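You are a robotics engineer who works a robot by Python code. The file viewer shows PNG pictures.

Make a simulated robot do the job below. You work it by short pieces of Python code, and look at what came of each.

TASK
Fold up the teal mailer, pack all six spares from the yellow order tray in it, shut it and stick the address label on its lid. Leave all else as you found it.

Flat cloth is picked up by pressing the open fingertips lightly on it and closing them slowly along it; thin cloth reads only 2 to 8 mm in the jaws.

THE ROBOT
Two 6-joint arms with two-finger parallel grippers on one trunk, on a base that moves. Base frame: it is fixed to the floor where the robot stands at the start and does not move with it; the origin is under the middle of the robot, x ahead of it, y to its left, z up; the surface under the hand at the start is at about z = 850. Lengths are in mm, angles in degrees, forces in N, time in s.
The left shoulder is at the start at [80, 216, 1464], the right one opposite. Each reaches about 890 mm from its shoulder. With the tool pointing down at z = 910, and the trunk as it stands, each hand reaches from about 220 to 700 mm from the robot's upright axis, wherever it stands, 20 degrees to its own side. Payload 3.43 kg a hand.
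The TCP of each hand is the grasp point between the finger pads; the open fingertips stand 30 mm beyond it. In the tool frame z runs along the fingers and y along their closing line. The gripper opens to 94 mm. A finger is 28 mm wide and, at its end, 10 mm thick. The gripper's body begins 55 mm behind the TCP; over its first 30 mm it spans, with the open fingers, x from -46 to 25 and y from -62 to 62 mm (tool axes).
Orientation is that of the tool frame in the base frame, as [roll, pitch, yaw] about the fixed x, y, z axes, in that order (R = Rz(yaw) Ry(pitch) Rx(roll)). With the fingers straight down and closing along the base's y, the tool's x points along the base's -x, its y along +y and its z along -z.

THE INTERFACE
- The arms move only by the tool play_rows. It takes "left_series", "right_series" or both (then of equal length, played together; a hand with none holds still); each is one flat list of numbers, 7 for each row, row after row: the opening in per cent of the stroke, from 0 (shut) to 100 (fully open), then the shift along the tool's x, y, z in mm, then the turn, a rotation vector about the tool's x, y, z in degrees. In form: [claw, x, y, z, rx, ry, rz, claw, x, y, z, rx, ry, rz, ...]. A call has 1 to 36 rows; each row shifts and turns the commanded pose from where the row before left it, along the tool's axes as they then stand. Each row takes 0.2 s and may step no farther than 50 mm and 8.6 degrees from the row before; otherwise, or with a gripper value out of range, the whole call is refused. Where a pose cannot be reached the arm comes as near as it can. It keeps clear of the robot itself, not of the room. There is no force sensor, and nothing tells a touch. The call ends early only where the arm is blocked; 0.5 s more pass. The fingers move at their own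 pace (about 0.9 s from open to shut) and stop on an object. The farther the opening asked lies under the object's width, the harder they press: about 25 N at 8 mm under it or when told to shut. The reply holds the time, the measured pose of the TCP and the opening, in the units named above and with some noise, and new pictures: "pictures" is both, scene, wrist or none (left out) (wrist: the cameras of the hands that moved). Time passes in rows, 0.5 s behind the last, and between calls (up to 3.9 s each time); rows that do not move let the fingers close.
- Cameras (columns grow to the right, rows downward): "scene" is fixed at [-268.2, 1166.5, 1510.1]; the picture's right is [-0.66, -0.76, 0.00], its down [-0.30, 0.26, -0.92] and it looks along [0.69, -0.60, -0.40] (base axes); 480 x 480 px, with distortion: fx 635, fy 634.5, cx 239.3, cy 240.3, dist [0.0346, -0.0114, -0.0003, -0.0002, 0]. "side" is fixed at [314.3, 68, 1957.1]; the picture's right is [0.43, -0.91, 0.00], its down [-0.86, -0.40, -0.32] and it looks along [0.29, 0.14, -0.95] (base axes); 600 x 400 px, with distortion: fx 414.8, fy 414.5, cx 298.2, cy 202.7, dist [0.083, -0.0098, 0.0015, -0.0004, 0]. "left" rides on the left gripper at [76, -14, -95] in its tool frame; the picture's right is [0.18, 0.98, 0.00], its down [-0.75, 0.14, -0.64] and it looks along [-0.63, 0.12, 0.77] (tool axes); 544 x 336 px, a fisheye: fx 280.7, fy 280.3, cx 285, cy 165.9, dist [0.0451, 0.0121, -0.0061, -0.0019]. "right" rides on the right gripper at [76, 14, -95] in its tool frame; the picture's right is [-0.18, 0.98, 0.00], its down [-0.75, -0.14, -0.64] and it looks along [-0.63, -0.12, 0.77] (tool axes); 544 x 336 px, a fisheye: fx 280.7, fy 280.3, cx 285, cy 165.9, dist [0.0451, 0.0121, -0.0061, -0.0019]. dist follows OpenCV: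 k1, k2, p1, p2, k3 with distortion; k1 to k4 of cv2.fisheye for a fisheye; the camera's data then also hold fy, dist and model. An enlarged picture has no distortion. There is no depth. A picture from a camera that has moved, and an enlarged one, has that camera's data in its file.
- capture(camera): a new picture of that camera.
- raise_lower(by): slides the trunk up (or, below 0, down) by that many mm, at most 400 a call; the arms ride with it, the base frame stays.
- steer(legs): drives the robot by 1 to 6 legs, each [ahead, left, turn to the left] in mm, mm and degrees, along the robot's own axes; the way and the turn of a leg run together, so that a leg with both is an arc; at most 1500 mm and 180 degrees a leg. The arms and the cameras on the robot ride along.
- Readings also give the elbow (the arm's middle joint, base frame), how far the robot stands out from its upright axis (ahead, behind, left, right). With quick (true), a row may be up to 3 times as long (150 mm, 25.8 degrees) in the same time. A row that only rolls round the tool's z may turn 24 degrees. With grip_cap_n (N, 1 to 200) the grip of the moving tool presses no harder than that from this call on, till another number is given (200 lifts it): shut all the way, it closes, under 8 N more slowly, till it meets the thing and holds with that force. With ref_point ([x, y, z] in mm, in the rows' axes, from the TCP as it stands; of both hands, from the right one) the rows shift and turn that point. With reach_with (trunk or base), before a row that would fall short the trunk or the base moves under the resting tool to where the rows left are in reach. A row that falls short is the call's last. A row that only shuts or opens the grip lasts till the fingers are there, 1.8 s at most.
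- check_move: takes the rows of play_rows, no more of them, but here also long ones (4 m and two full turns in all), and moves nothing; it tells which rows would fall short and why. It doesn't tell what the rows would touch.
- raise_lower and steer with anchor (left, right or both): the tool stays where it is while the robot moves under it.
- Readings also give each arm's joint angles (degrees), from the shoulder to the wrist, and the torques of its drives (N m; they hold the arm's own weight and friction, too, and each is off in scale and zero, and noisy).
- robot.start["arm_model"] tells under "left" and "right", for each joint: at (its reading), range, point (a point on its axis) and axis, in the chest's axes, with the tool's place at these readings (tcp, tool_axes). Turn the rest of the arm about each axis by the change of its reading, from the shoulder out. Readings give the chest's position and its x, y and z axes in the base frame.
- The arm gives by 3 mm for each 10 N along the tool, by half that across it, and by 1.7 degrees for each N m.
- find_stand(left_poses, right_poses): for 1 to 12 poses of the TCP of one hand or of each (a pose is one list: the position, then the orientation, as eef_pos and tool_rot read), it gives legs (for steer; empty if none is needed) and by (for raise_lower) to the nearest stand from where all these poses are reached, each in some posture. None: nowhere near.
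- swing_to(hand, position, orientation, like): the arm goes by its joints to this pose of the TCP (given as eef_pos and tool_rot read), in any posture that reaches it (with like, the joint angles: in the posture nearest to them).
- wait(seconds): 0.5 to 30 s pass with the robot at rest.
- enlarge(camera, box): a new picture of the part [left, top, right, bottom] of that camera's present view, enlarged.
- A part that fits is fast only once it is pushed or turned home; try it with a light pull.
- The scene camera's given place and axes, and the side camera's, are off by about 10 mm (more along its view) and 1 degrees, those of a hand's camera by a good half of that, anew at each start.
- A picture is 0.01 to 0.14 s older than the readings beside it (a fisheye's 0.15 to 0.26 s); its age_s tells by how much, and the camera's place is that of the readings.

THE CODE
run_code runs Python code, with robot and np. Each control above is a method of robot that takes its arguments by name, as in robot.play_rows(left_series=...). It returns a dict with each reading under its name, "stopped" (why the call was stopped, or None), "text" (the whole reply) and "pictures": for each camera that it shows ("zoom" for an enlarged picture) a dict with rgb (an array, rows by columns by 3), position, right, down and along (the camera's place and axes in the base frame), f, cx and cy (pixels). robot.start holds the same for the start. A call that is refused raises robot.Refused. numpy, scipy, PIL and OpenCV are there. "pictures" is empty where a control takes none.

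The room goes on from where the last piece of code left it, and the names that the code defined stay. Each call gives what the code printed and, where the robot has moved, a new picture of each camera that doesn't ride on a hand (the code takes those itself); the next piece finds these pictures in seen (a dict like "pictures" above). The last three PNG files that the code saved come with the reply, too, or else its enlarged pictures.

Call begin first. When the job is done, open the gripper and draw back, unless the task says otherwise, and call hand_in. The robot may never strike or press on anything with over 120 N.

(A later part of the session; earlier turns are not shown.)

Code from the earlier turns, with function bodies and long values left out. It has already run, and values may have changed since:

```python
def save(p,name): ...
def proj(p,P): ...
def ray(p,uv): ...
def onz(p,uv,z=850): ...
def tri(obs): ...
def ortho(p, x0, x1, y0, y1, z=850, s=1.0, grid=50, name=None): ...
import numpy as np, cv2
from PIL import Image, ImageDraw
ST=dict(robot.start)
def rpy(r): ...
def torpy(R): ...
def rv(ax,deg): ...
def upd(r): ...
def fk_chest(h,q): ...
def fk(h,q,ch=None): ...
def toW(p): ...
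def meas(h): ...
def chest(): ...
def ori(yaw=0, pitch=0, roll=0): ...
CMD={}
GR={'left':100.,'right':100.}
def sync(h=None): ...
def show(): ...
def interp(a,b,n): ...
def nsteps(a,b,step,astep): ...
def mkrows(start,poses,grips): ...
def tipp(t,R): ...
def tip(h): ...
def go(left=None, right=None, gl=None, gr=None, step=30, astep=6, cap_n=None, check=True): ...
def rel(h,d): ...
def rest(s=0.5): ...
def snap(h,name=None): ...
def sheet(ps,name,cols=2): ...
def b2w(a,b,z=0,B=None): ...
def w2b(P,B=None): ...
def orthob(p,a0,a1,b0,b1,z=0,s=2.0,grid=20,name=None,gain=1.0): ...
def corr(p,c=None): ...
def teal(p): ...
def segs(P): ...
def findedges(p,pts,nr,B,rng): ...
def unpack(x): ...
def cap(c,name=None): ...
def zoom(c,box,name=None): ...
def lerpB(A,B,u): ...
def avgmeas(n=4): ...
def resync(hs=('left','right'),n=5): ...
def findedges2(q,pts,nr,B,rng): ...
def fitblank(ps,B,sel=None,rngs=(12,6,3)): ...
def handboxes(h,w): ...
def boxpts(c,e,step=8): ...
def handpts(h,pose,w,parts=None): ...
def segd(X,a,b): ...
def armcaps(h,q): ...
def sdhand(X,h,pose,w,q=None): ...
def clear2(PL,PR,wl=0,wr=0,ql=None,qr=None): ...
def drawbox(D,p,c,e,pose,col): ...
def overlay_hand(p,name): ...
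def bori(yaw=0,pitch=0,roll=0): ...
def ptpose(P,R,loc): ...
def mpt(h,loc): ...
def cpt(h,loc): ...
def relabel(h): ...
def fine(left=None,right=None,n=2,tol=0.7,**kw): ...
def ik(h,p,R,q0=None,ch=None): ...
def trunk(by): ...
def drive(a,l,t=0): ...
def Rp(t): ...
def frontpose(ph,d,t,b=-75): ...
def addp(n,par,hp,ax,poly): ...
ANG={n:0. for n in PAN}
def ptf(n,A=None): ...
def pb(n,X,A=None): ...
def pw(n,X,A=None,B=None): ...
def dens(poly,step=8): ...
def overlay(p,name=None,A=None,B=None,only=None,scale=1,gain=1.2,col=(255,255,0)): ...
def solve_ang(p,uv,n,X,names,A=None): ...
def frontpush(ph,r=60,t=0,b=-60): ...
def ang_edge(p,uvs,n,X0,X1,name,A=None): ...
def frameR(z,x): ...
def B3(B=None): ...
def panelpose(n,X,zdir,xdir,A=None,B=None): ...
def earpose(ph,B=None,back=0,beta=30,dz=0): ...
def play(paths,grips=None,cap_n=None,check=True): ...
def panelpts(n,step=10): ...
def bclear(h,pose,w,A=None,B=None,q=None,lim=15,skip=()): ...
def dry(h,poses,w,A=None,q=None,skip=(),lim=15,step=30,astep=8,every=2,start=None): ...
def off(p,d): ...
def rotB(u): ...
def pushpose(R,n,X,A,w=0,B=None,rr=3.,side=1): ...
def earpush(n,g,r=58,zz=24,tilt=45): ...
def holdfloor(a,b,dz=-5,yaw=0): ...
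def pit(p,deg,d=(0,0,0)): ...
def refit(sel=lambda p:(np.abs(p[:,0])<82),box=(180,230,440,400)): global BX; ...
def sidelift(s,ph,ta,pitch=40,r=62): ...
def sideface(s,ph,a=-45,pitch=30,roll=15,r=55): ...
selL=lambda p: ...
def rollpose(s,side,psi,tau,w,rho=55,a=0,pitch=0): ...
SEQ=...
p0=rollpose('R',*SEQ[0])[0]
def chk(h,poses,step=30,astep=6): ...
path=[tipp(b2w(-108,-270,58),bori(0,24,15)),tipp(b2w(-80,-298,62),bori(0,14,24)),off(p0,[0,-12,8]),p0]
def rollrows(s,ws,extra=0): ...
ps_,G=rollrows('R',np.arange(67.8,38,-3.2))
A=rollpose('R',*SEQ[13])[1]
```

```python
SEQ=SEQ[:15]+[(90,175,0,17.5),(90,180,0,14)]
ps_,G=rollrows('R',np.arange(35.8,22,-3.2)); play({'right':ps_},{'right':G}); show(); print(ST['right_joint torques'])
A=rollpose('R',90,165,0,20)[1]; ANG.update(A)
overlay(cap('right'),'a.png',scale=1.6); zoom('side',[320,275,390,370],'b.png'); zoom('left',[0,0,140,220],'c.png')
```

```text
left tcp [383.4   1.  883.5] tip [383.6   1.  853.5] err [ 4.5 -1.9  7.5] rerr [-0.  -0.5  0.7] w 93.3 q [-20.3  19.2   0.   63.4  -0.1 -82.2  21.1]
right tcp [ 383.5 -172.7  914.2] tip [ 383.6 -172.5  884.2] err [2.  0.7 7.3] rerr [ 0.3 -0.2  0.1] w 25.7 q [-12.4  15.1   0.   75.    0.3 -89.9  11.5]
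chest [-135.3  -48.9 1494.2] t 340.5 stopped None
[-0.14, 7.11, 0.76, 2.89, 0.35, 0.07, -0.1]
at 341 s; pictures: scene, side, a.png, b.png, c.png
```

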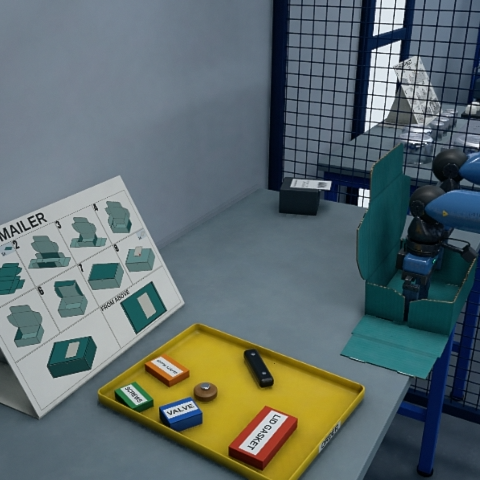

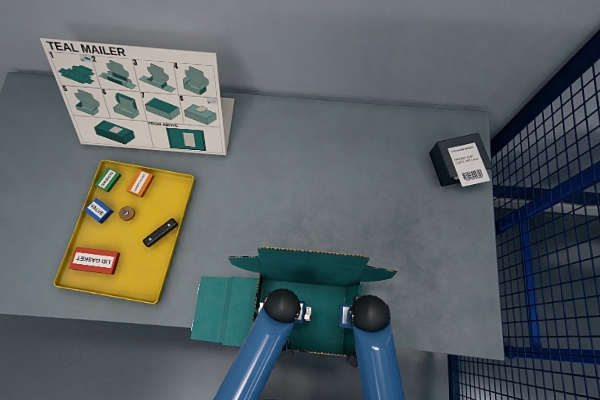

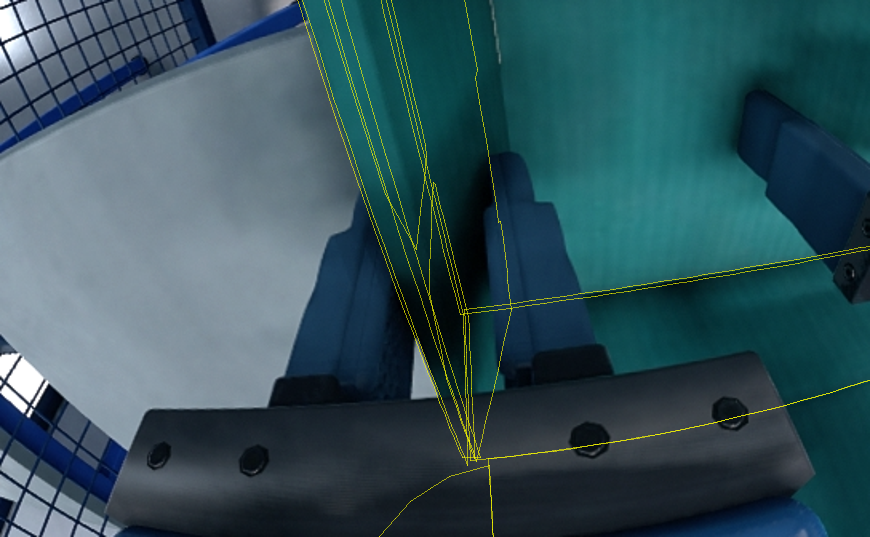

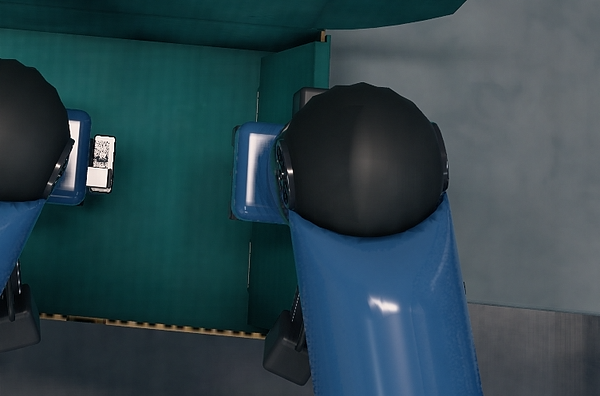

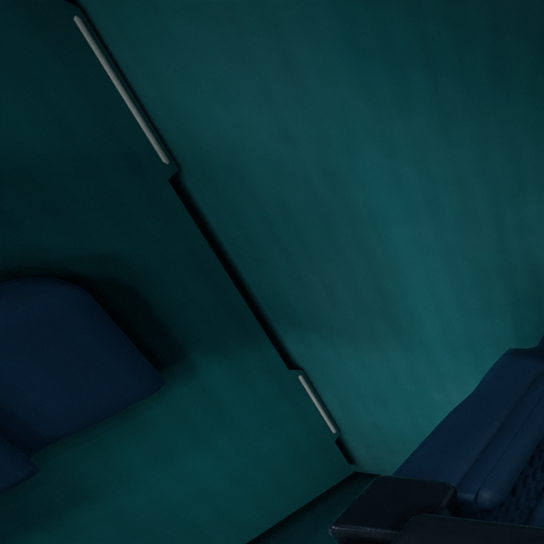

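```python
go(right=rel('right',[0,0,7]),step=3); print(meas('right')[0]-CMD['right'][0],ST['right_grip_width'],ST['right_joint torques'])
zt=w2b(tip('right'))[2]
def pinch(s,w,z,a=0,ob=131.):
    sg=1 if s=='L' else -1; return tipp(b2w(a,sg*(ob-w/2),z),bori(0))
play({'right':[pinch('R',19.8,zt+.5),pinch('R',16.6,zt+1)]},{'right':[19.8/.94,16.6/.94]}); print(meas('right')[0]-CMD['right'][0],ST['right_grip_width'],ST['right_joint torques'])
zoom('left',[0,0,140,220],'a.png'); cap('right','b.png')
```

```text
[0.9 2.1 0.6] 25.3 [-0.13, 15.33, 1.12, 8.01, -0.02, 0.15, -0.14]
[1.8 2.2 2.2] 22.1 [1.38, 13.51, 1.15, 7.92, -1.14, -0.1, -0.07]
at 344 s; pictures: scene, side, a.png, b.png
```

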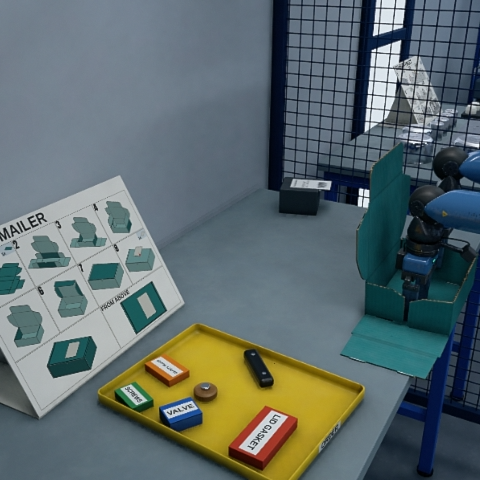

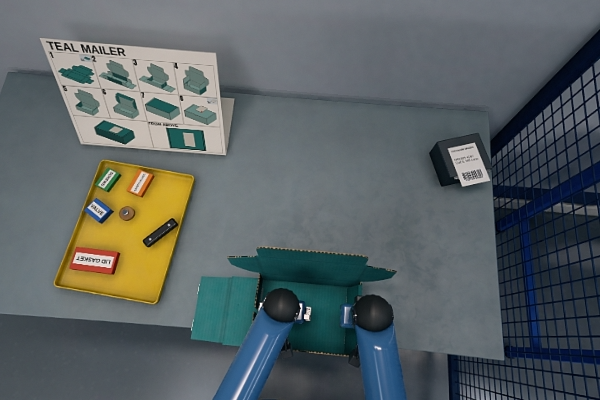

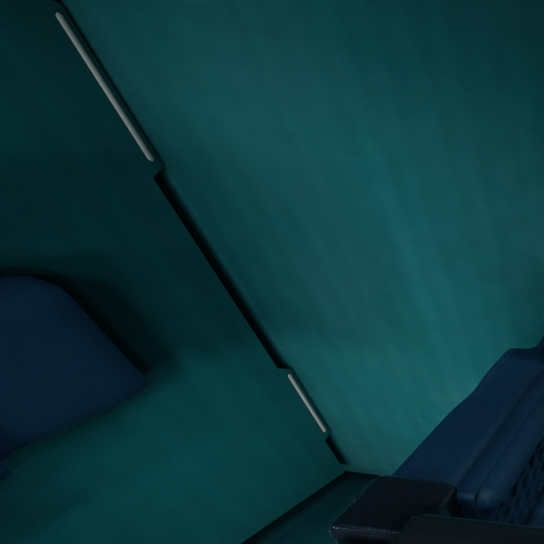

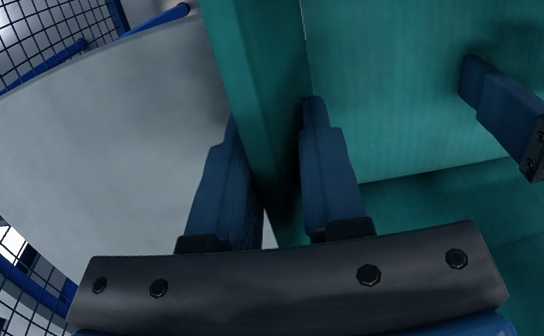

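```python
def st(h='right'): print(h,'err',meas(h)[0]-CMD[h][0],'tip',mpt(h,[0,0,30]),'w',ST[h+'_grip_width'],np.array(ST[h+'_joint torques']))
st()
go(right=pinch('R',18,zt+4),gr=0); st()
go(right=pinch('R',16,zt+6)); st()
rest(1); st()
zoom('left',[0,0,140,220],'a.png'); cap('right','b.png')
```

```text
right err [1.8 2.2 2.2] tip [   1.8 -119.8   34.1] w 22.1 [ 1.4 13.5  1.1  7.9 -1.1 -0.1 -0.1]
right err [2.  1.1 1.1] tip [   2.  -120.1   36. ] w 20.5 [ 0.1 13.6  1.   8.7 -0.6  0.  -0.1]
right err [1.9 1.8 2.1] tip [   1.9 -120.3   39. ] w 19.5 [ 1.  14.3  1.3  8.  -1.3 -0.6 -0. ]
right err [1.8 1.6 1.9] tip [   1.8 -120.5   38.8] w 19.4 [ 1.2 13.6  0.8  7.8 -1.1 -0.6 -0.1]
at 347 s; pictures: scene, side, a.png, b.png
```

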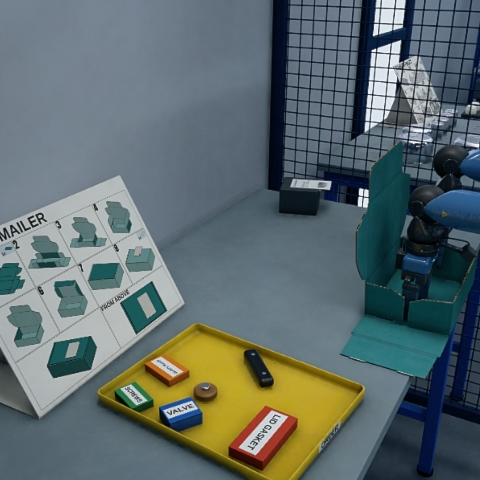

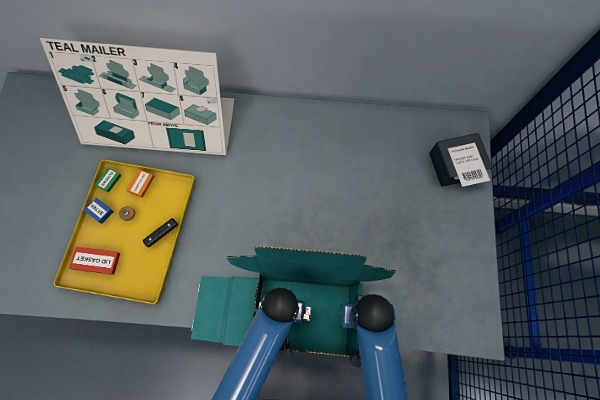

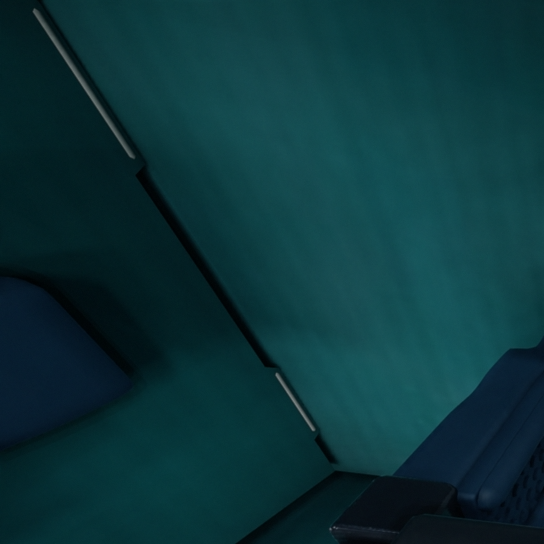

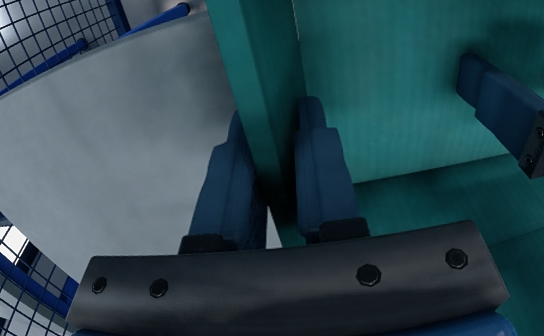

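```python
zl=zoom('left',[0,0,140,220])
for uv in[(140,160),(275,367),(315,437)]: print(w2b(onz(zl,uv,853.5)))
st('left')
overlay(zoom('side',[290,230,410,380]),'a.png',scale=1.5); overlay(zoom('scene',[340,220,480,380]),'b.png',scale=1.5)
overlay(cap('left'),'c.png',scale=1.6,gain=2)
```

```text
[ -27.2 -112.1    0.5]
[  36.8 -112.2    0.5]
[  71.4 -114.7    0.5]
left err [ 4.9 -2.5  8.2] tip [ 3.3 52.8  1.2] w 93.1 [-0.6  6.9  0.5  1.3 -0.5  0.5 -0.2]
at 347 s; pictures: a.png, b.png, c.png
```

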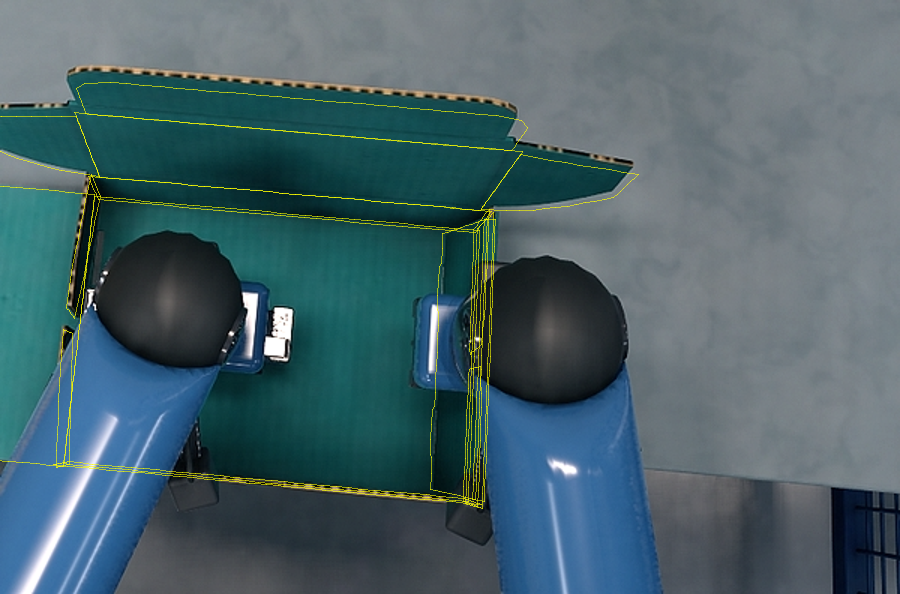

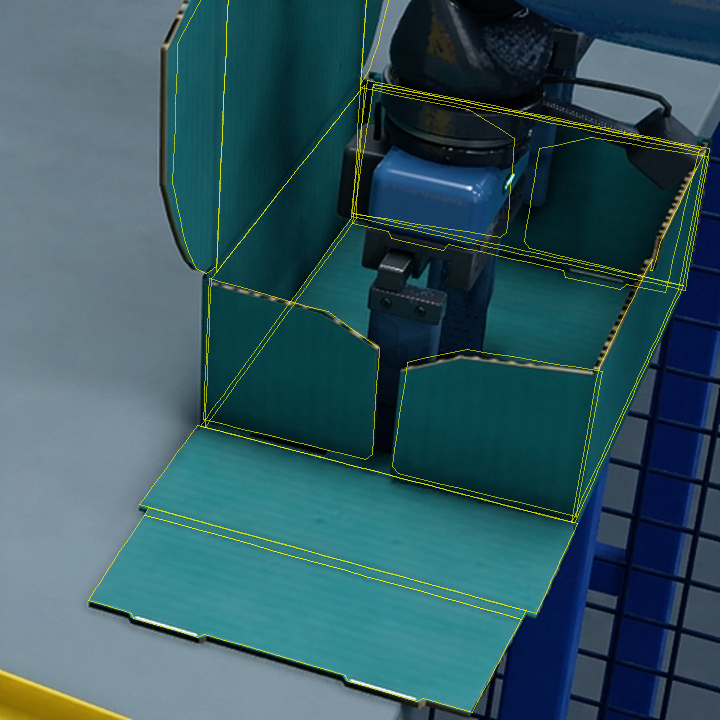

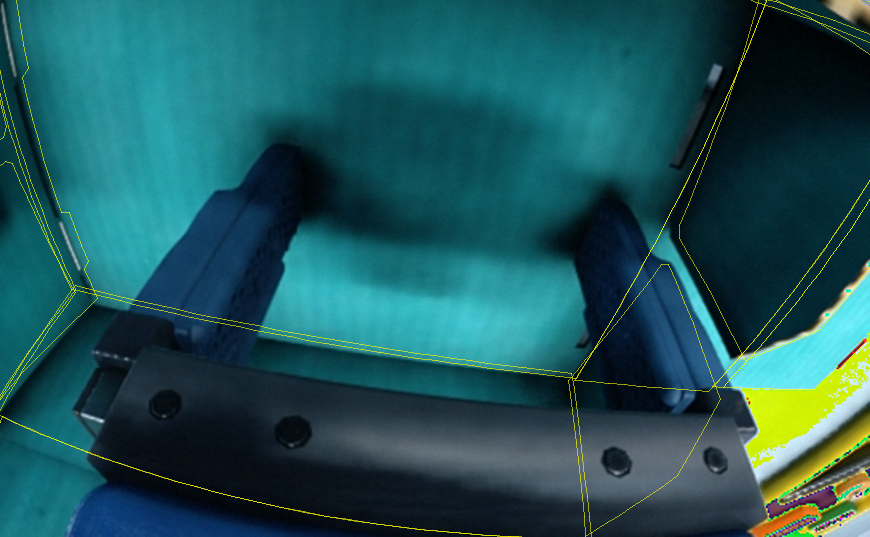

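```python
go(right=pinch('R',18,zt+0.5)); st()
go(right=pinch('R',32,zt,ob=134),gr=32/.94); st()
a=zoom('left',[0,0,140,220])
go(right=pinch('R',32,7,ob=134),step=8); st()
play({'right':[pinch('R',27,7,ob=133),pinch('R',23,7.5,ob=132.5),pinch('R',20,8,ob=132.5)]},{'right':[27/.94,20/.94,0]}); st()
rest(.5); st()
b=zoom('left',[0,0,140,220]); sheet([np.clip(a['rgb']*2.,0,255).astype(np.uint8),np.clip(b['rgb']*2.,0,255).astype(np.uint8)],'a.png'); cap('right','b.png')
```

```text
right err [ 0.8 -0.2  2.2] tip [   0.8 -121.3   33.6] w 19.8 [-1.4 12.3  1.   6.4 -0.1 -0.  -0. ]
right err [0.6 2.1 3.2] tip [   0.6 -115.7   34.1] w 32.2 [-0.3 11.3  0.9  6.3  0.5  0.1 -0.1]
right err [0.9 0.4 1.2] tip [   0.9 -117.5    8.2] w 31.8 [-0.2 10.3  0.6  5.3  0.4 -0.1 -0.2]
right err [ 1.5 -1.3  1.1] tip [   1.4 -122.9    9.1] w 19.7 [-1.  13.5  0.9  6.5 -0.4  0.1 -0.1]
right err [ 1.7 -1.4  1.2] tip [   1.6 -123.3    9.2] w 19.6 [-1.5 13.5  1.2  7.1  0.2  0.4 -0.1]
at 351 s; pictures: scene, side, a.png, b.png
```

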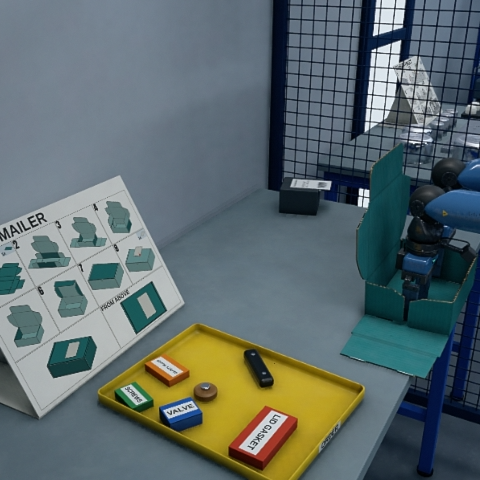

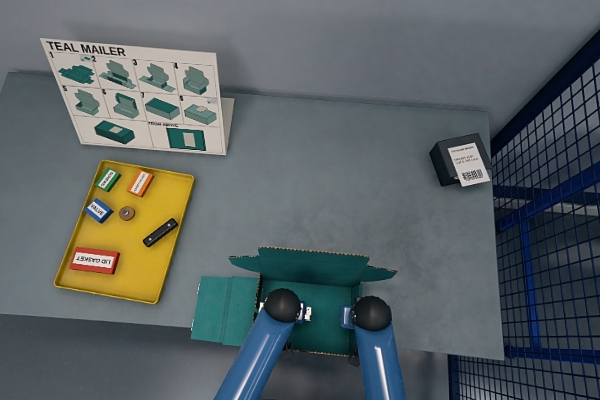

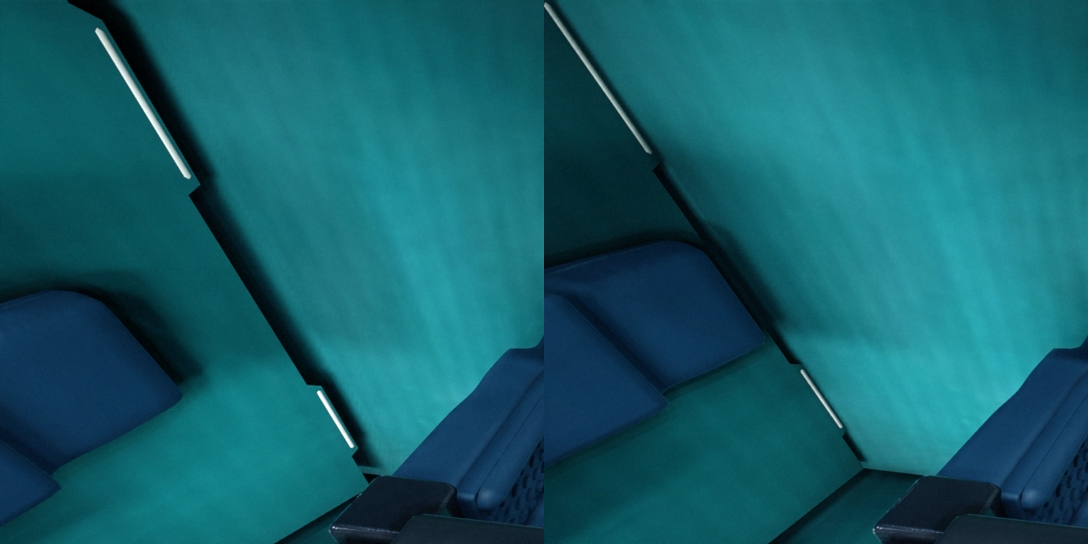

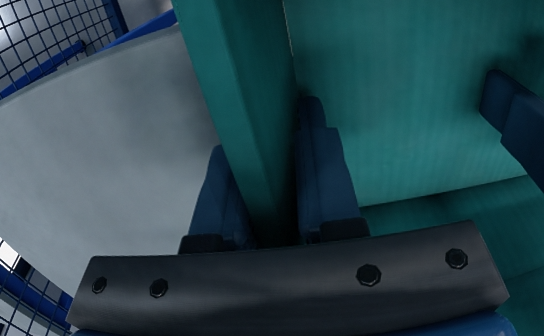

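```python
def inpad(s,bp,z,w=40,a=0):
    sg=1 if s=='L' else -1; return tipp(b2w(a,sg*(bp+w/2),z),bori(0))
go(left=holdfloor(0,55,-10))
play({'right':[inpad('R',110,7,26),inpad('R',108,6,33),inpad('R',107,5,40)]},{'right':[26/.94,33/.94,40/.94]}); st()
ims=[np.clip(zoom('left',[0,0,140,220])['rgb']*2.,0,255).astype(np.uint8)]
for bp,z_ in((112,6),(116,7.5),(119,9),(122,10)):
    go(right=inpad('R',bp,z_),step=2); st(); print('pad',mpt('right',[0,ST['right_grip_width']/2,30]))
    ims.append(np.clip(zoom('left',[0,0,140,220])['rgb']*2.,0,255).astype(np.uint8))
sheet(ims[1:],'a.png'); cap('right','b.png'); st('left')
```

```text
right err [0.  0.7 0.6] tip [   0.2 -126.2    5.6] w 40.6 [ 0.6 12.3  1.3  5.8 -0.2  0.2 -0.1]
right err [2.4 2.4 0.6] tip [   2.5 -129.3    6.6] w 41.8 [ 2.9 10.7  0.6  6.5 -1.4 -0.4 -0.1]
pad [   2.4 -108.4    6.8]
right err [ 0.9  2.2 -0.8] tip [   0.9 -133.5    6.7] w 41.9 [ 3.2 10.5  0.4  6.4 -1.8 -0.8 -0.1]
pad [   0.9 -112.5    7. ]
right err [ 0.7  4.  -0.4] tip [   0.8 -134.7    8.6] w 42.2 [ 3.9 10.8  1.2  6.6 -1.9 -1.  -0.2]
pad [   0.8 -113.6    8.9]
right err [ 1.7  3.8 -1.5] tip [   1.9 -137.8    8.5] w 42.3 [ 3.9 12.2  0.7  6.6 -2.2 -1.  -0.1]
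pad [   1.8 -116.7    8.8]
left err [ 5.  -2.6 10.6] tip [ 5.1 52.4  0.6] w 93.3 [ 2.4  6.6  0.3  0.3 -1.3  1.   0.2]
at 357 s; pictures: scene, side, a.png, b.png
```

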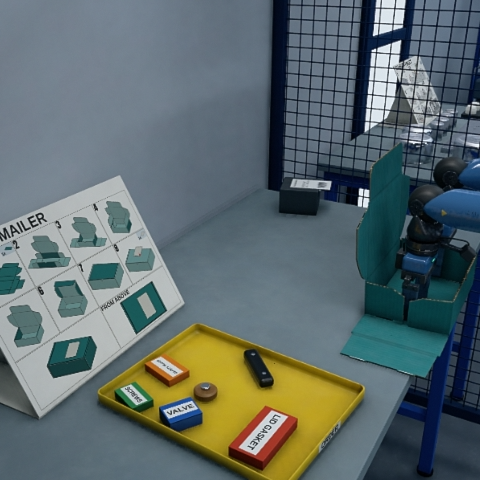

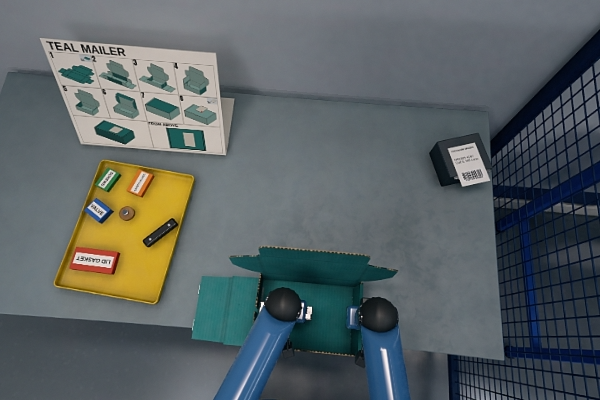

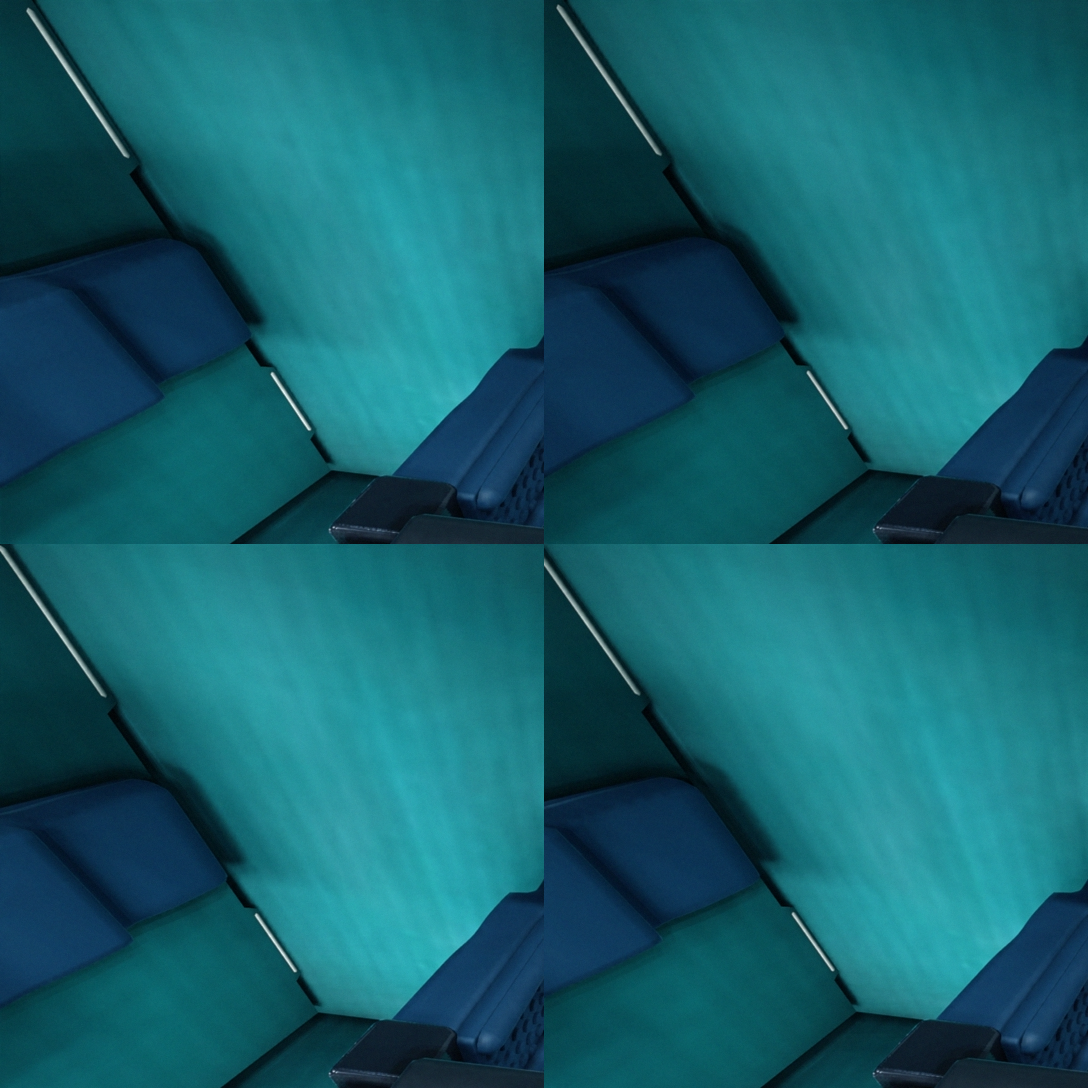

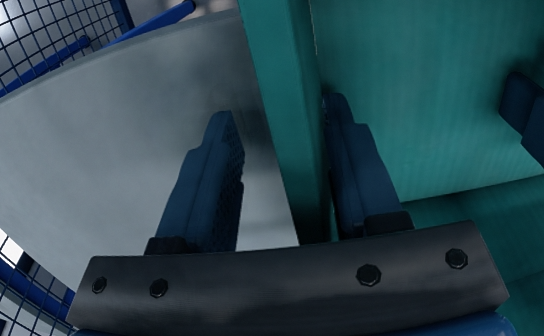

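```python
ims=[]
for bp,z_ in((124.5,10),(127,10)):
    go(right=inpad('R',bp,z_),step=2); st(); print('pad',mpt('right',[0,ST['right_grip_width']/2,30]))
    ims.append(np.clip(zoom('left',[0,0,140,220])['rgb']*2.,0,255).astype(np.uint8))
sheet(ims,'a.png'); cap('right','b.png'); st('left'); z=refit(lambda p:(np.abs(p[:,0])<82)&(p[:,1]>0))
```

```text
right err [ 0.6  3.7 -2.2] tip [   0.8 -140.5    7.8] w 42.9 [ 5.5 11.4  1.3  6.8 -2.8 -1.  -0.1]
pad [   0.7 -119.     8. ]
right err [ 2.1  5.8 -2.2] tip [   2.2 -140.9    7.8] w 43.1 [ 5.8 11.9  0.7  6.1 -3.1 -1.  -0.1]
pad [   2.1 -119.4    8. ]
left err [ 4.  -6.2  9.1] tip [ 4.1 48.8 -0.9] w 93.3 [ 3.9  5.5  0.1 -0.2 -2.5  0.3  0.1]
fit [382.8 -56.5] 0.26 n 30 med 0.07
at 358 s; pictures: scene, side, a.png, b.png
```

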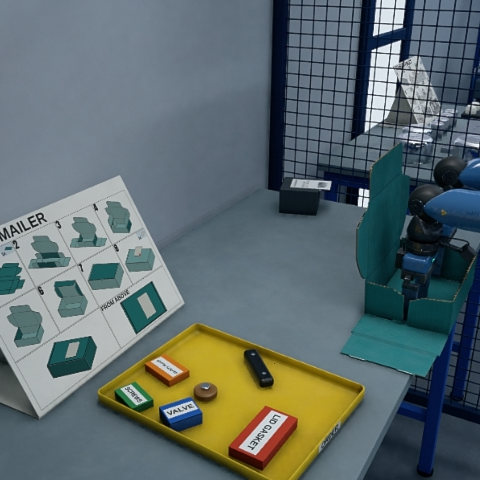

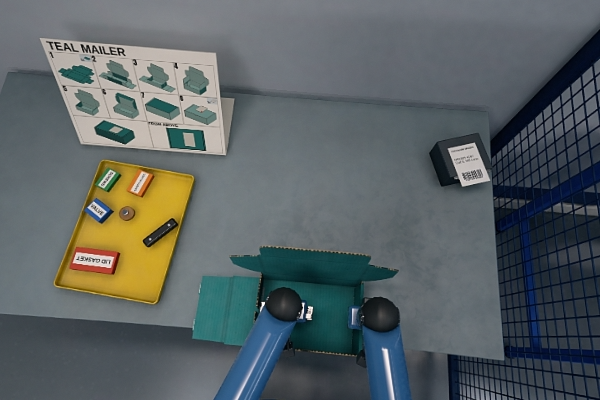

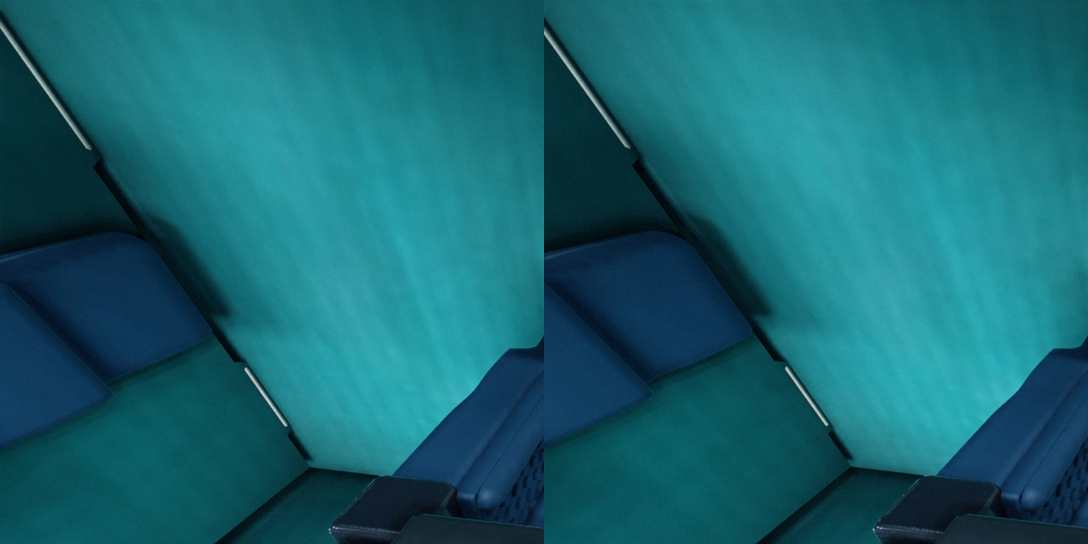

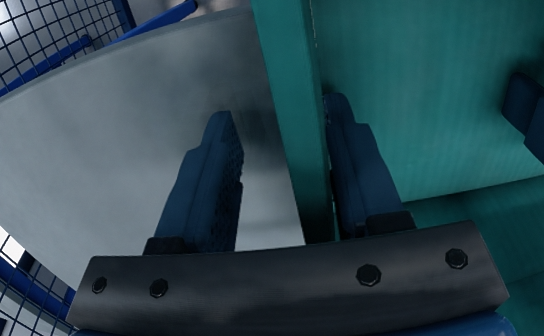

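```python
zl=zoom('left',[0,0,140,220])
for uv in[(97,152),(243,362),(292,430)]: print(w2b(onz(zl,uv,853.)))
print('pad',mpt('right',[0,ST['right_grip_width']/2,30]))
ANG.update(rollpose('R',90,176,0,20)[1]); ANG['back']=86.5
overlay(zoom('right',[220,0,400,250]),'a.png',scale=1.4,gain=1.8,only=['sideR','stripR','innerR','base'])
zz=zoom('side',[335,272,385,312]); Image.fromarray(np.clip(zz['rgb']*2.,0,255).astype(np.uint8)).save('b.png')
zz=zoom('side',[335,330,385,370]); Image.fromarray(np.clip(zz['rgb']*2.,0,255).astype(np.uint8)).save('c.png')
```

```text
[ -29.4 -113.5    0. ]
[  31.8 -113.8    0. ]
[  62.7 -113.3    0. ]
pad [   0.3 -115.9    8. ]
at 358 s; pictures: a.png, b.png, c.png
```

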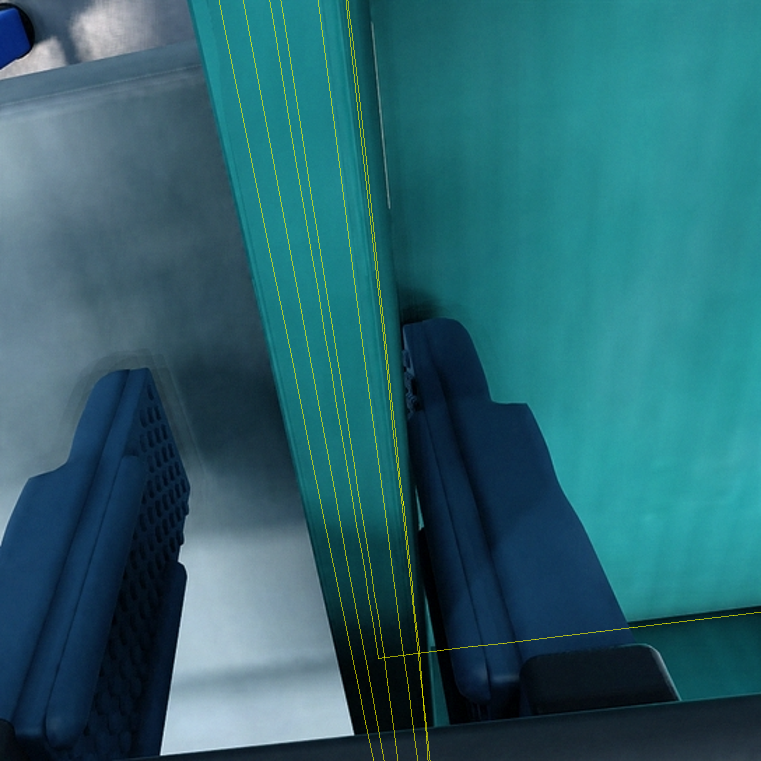

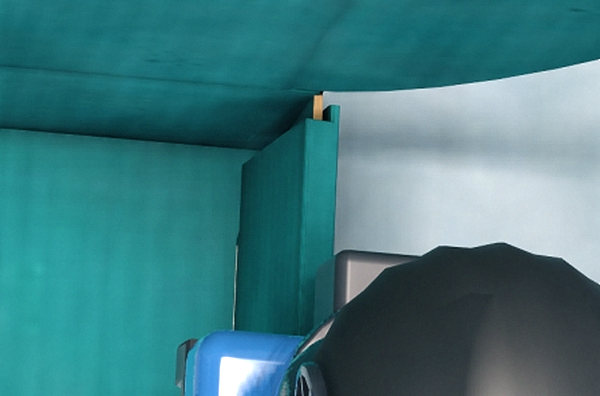

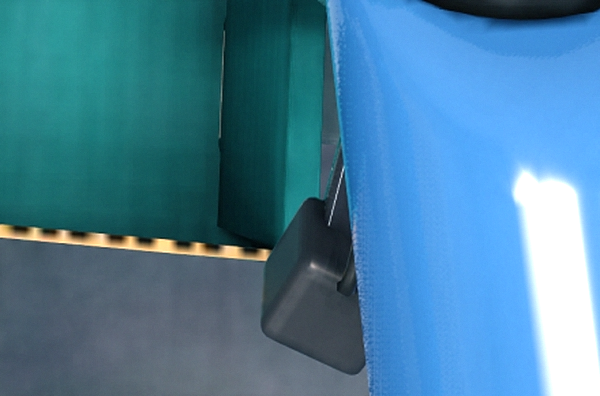

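```python
ims=[]
for k in range(4):
    go(right=rel('right',[0,-2.5,0.3]),step=2); st(); print('pad',mpt('right',[0,ST['right_grip_width']/2,30]),'left',mpt('left',[0,0,30]))
    ims.append(np.clip(zoom('left',[0,0,140,220])['rgb']*2.,0,255).astype(np.uint8))
    if abs(ST['right_joint torques'][0])>11: break
sheet(ims,'a.png'); cap('right','b.png'); st('left'); z=refit(lambda p:(np.abs(p[:,0])<82)&(p[:,1]>0))
```

```text
right err [ 0.8  5.3 -0.2] tip [  -1.1 -140.7   10.1] w 43.1 [ 5.5 12.3  1.   6.7 -2.6 -0.9 -0.1]
pad [  -1.2 -119.1   10.2] left [ 3.4 53.2 -0.2]
right err [ 1.6  6.9 -0.9] tip [  -0.3 -141.5    9.7] w 43.6 [ 7.4 10.7  1.2  7.2 -3.1 -1.  -0.2]
pad [  -0.4 -119.7    9.8] left [ 3.4 53.1 -0.1]
right err [ 1.8  4.4 -1.6] tip [  -0.1 -146.5    9.3] w 43.7 [ 6.8 11.5  1.1  7.1 -3.3 -0.8 -0.1]
pad [  -0.2 -124.7    9.4] left [ 4.2 53.2 -0.4]
right err [ 1.1  5.3 -1.4] tip [  -0.8 -148.4    9.8] w 43.8 [ 7.2 12.4  1.2  6.4 -2.9 -0.8 -0.2]
pad [  -0.9 -126.5    9.7] left [ 4.4 52.8 -0.3]
left err [ 6.1 -5.5  9.7] tip [ 4.4 52.8 -0.3] w 91.4 [ 4.9  3.3  0.3 -1.7 -2.4 -0.7  0. ]
fit [383.3 -63.4] -0.07 n 29 med 0.08
at 361 s; pictures: scene, side, a.png, b.png
```

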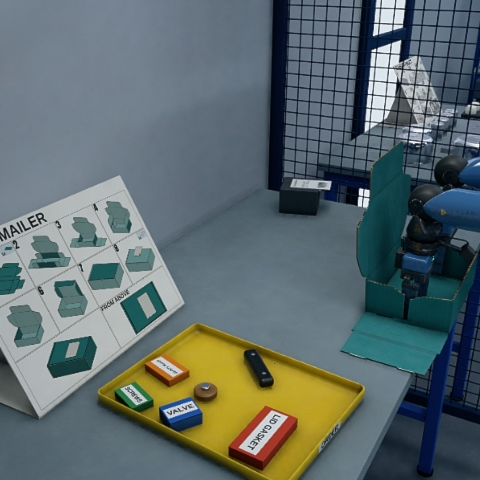

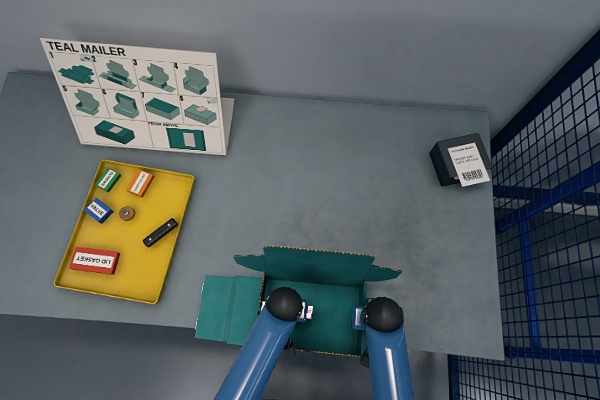

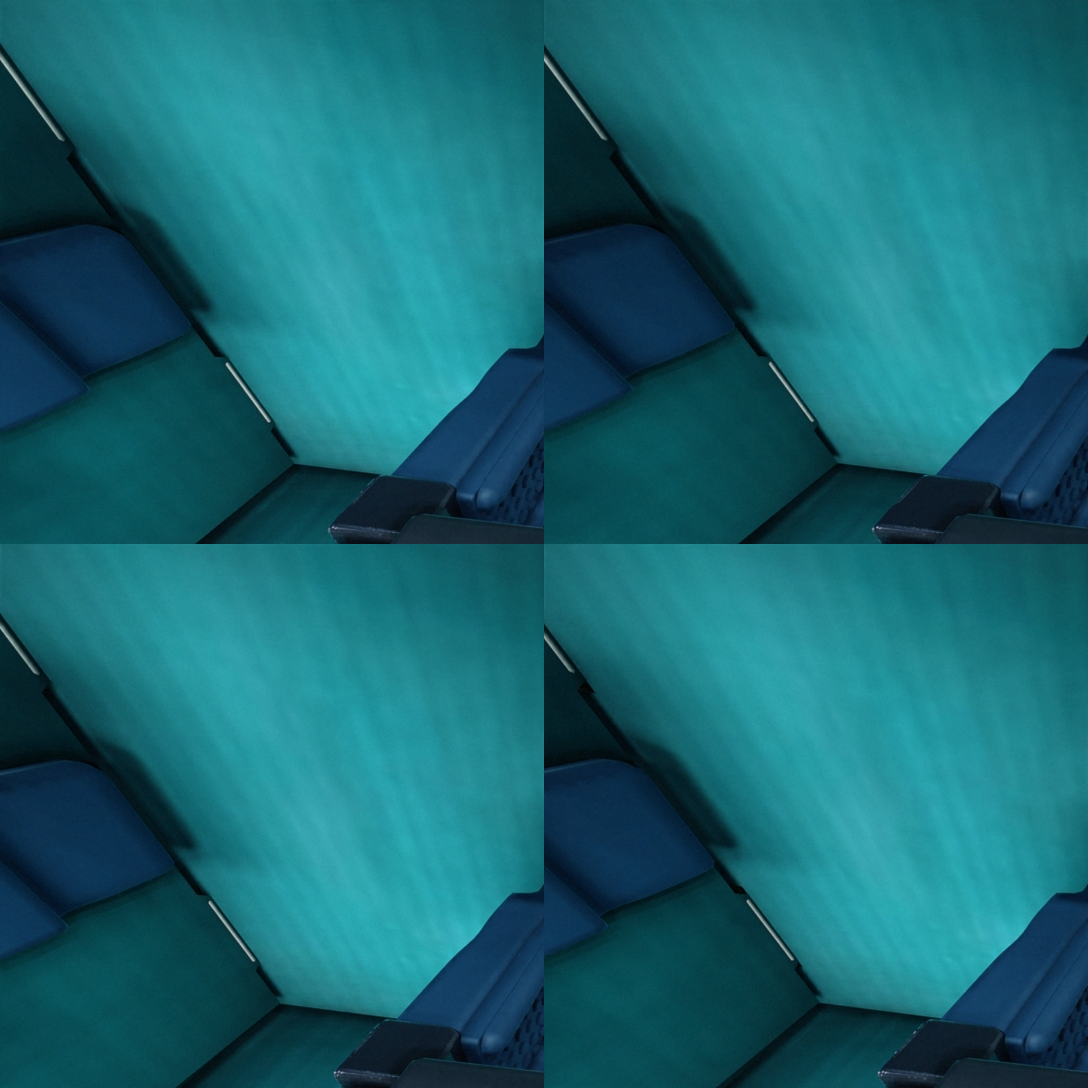

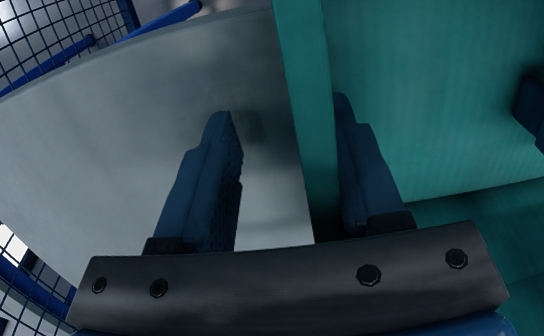

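```python
print(cpt('right',[0,20,30]),mpt('right',[0,ST['right_grip_width']/2,30]))
ws=[34,28,22,16]
play({'right':[inpad('R',124,10,w) for w in ws]+[pinch('R',12,10,ob=132)]},{'right':[w/.94 for w in ws]+[0]}); st()
a=zoom('left',[0,0,140,220])
go(right=rel('right',[0,0,-4]),step=2); st()
b=zoom('left',[0,0,140,220]); sheet([np.clip(a['rgb']*2.,0,255).astype(np.uint8),np.clip(b['rgb']*2.,0,255).astype(np.uint8)],'a.png'); cap('right','b.png')
z=refit(lambda p:(np.abs(p[:,0])<82)&(p[:,1]>0))
```

```text
[  -1.6 -126.6   11.2] [  -0.7 -119.6    9.7]
right err [ 0.4 -5.5 -0.8] tip [   0.3 -131.6    9.2] w 13.0 [-3.5 12.7  1.1  6.8  2.1  0.6  0.1]
right err [ 1.5 -4.8  4. ] tip [   1.5 -130.9   10. ] w 13.0 [-4.3 10.7  1.   4.5  2.3  1.5  0.2]
fit [384. -68.] 0.28 n 29 med 0.09
at 362 s; pictures: scene, side, a.png, b.png
```

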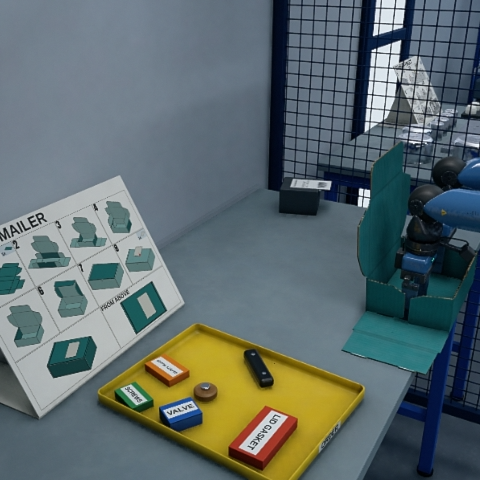

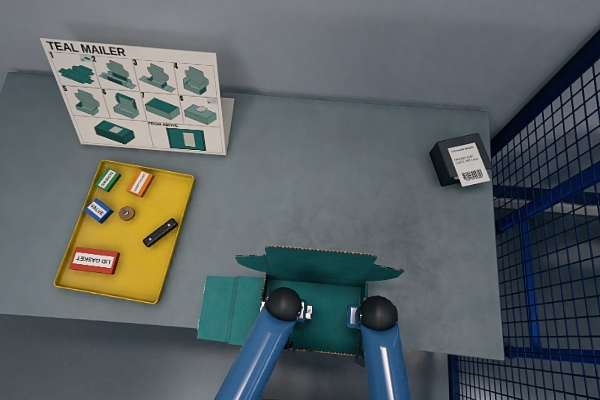

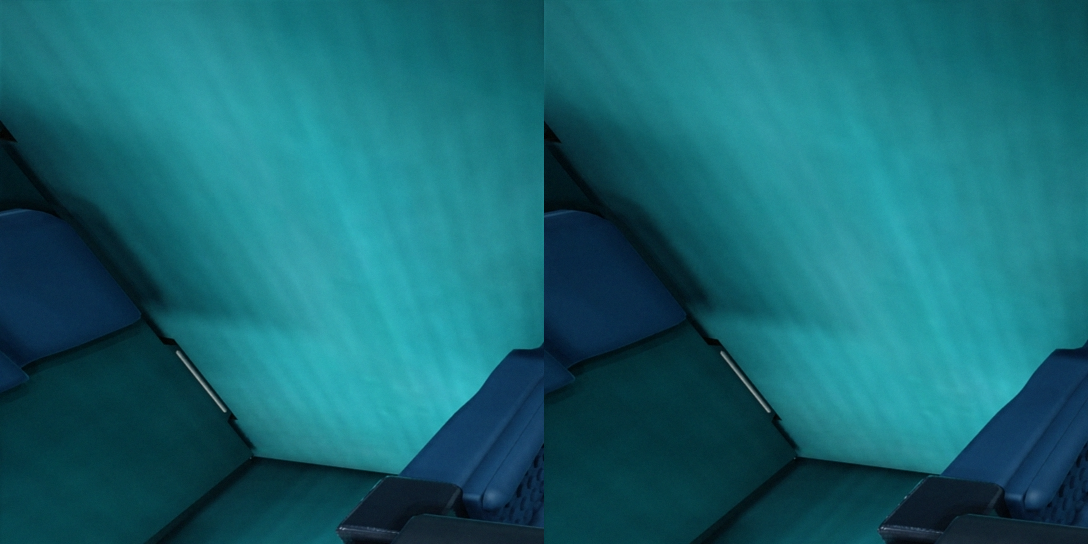

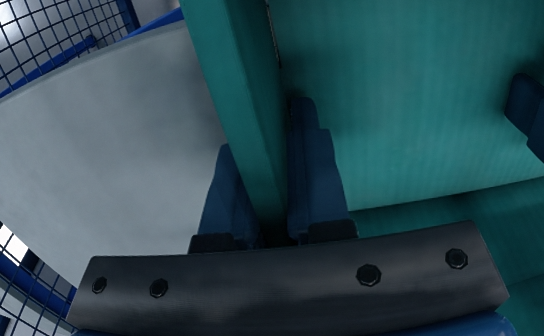

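```python
def bright(p,g=2.): return np.clip(p['rgb']*g,0,255).astype(np.uint8)
go(right=pinch('R',13,8,ob=131.5),step=2); st()
ims=[bright(zoom('right',[240,0,320,90]),2.5),bright(zoom('left',[20,110,90,190]),2.5)]
for f in(10,5):
    go(gr=0,cap_n=f); rest(1); st()
    ims+=[bright(zoom('right',[240,0,320,90]),2.5),bright(zoom('left',[20,110,90,190]),2.5)]
sheet(ims[0::2],'a.png',3); sheet(ims[1::2],'b.png',3)
```

```text
right err [ 0.1 -1.4  2. ] tip [   0.1 -126.4   10. ] w 13.0 [-1.1 12.1  0.9  4.9  0.4  0.8 -0.2]
right err [ 0.1 -1.3  2. ] tip [   0.1 -126.4   10. ] w 13.5 [-0.1 11.9  0.9  6.   0.2  0.9 -0. ]
right err [ 0.2 -1.4  1.9] tip [   0.2 -126.3    9.9] w 13.6 [-0.2 12.4  1.   5.6  0.5  0.9 -0.1]
at 367 s; pictures: scene, side, a.png, b.png
```

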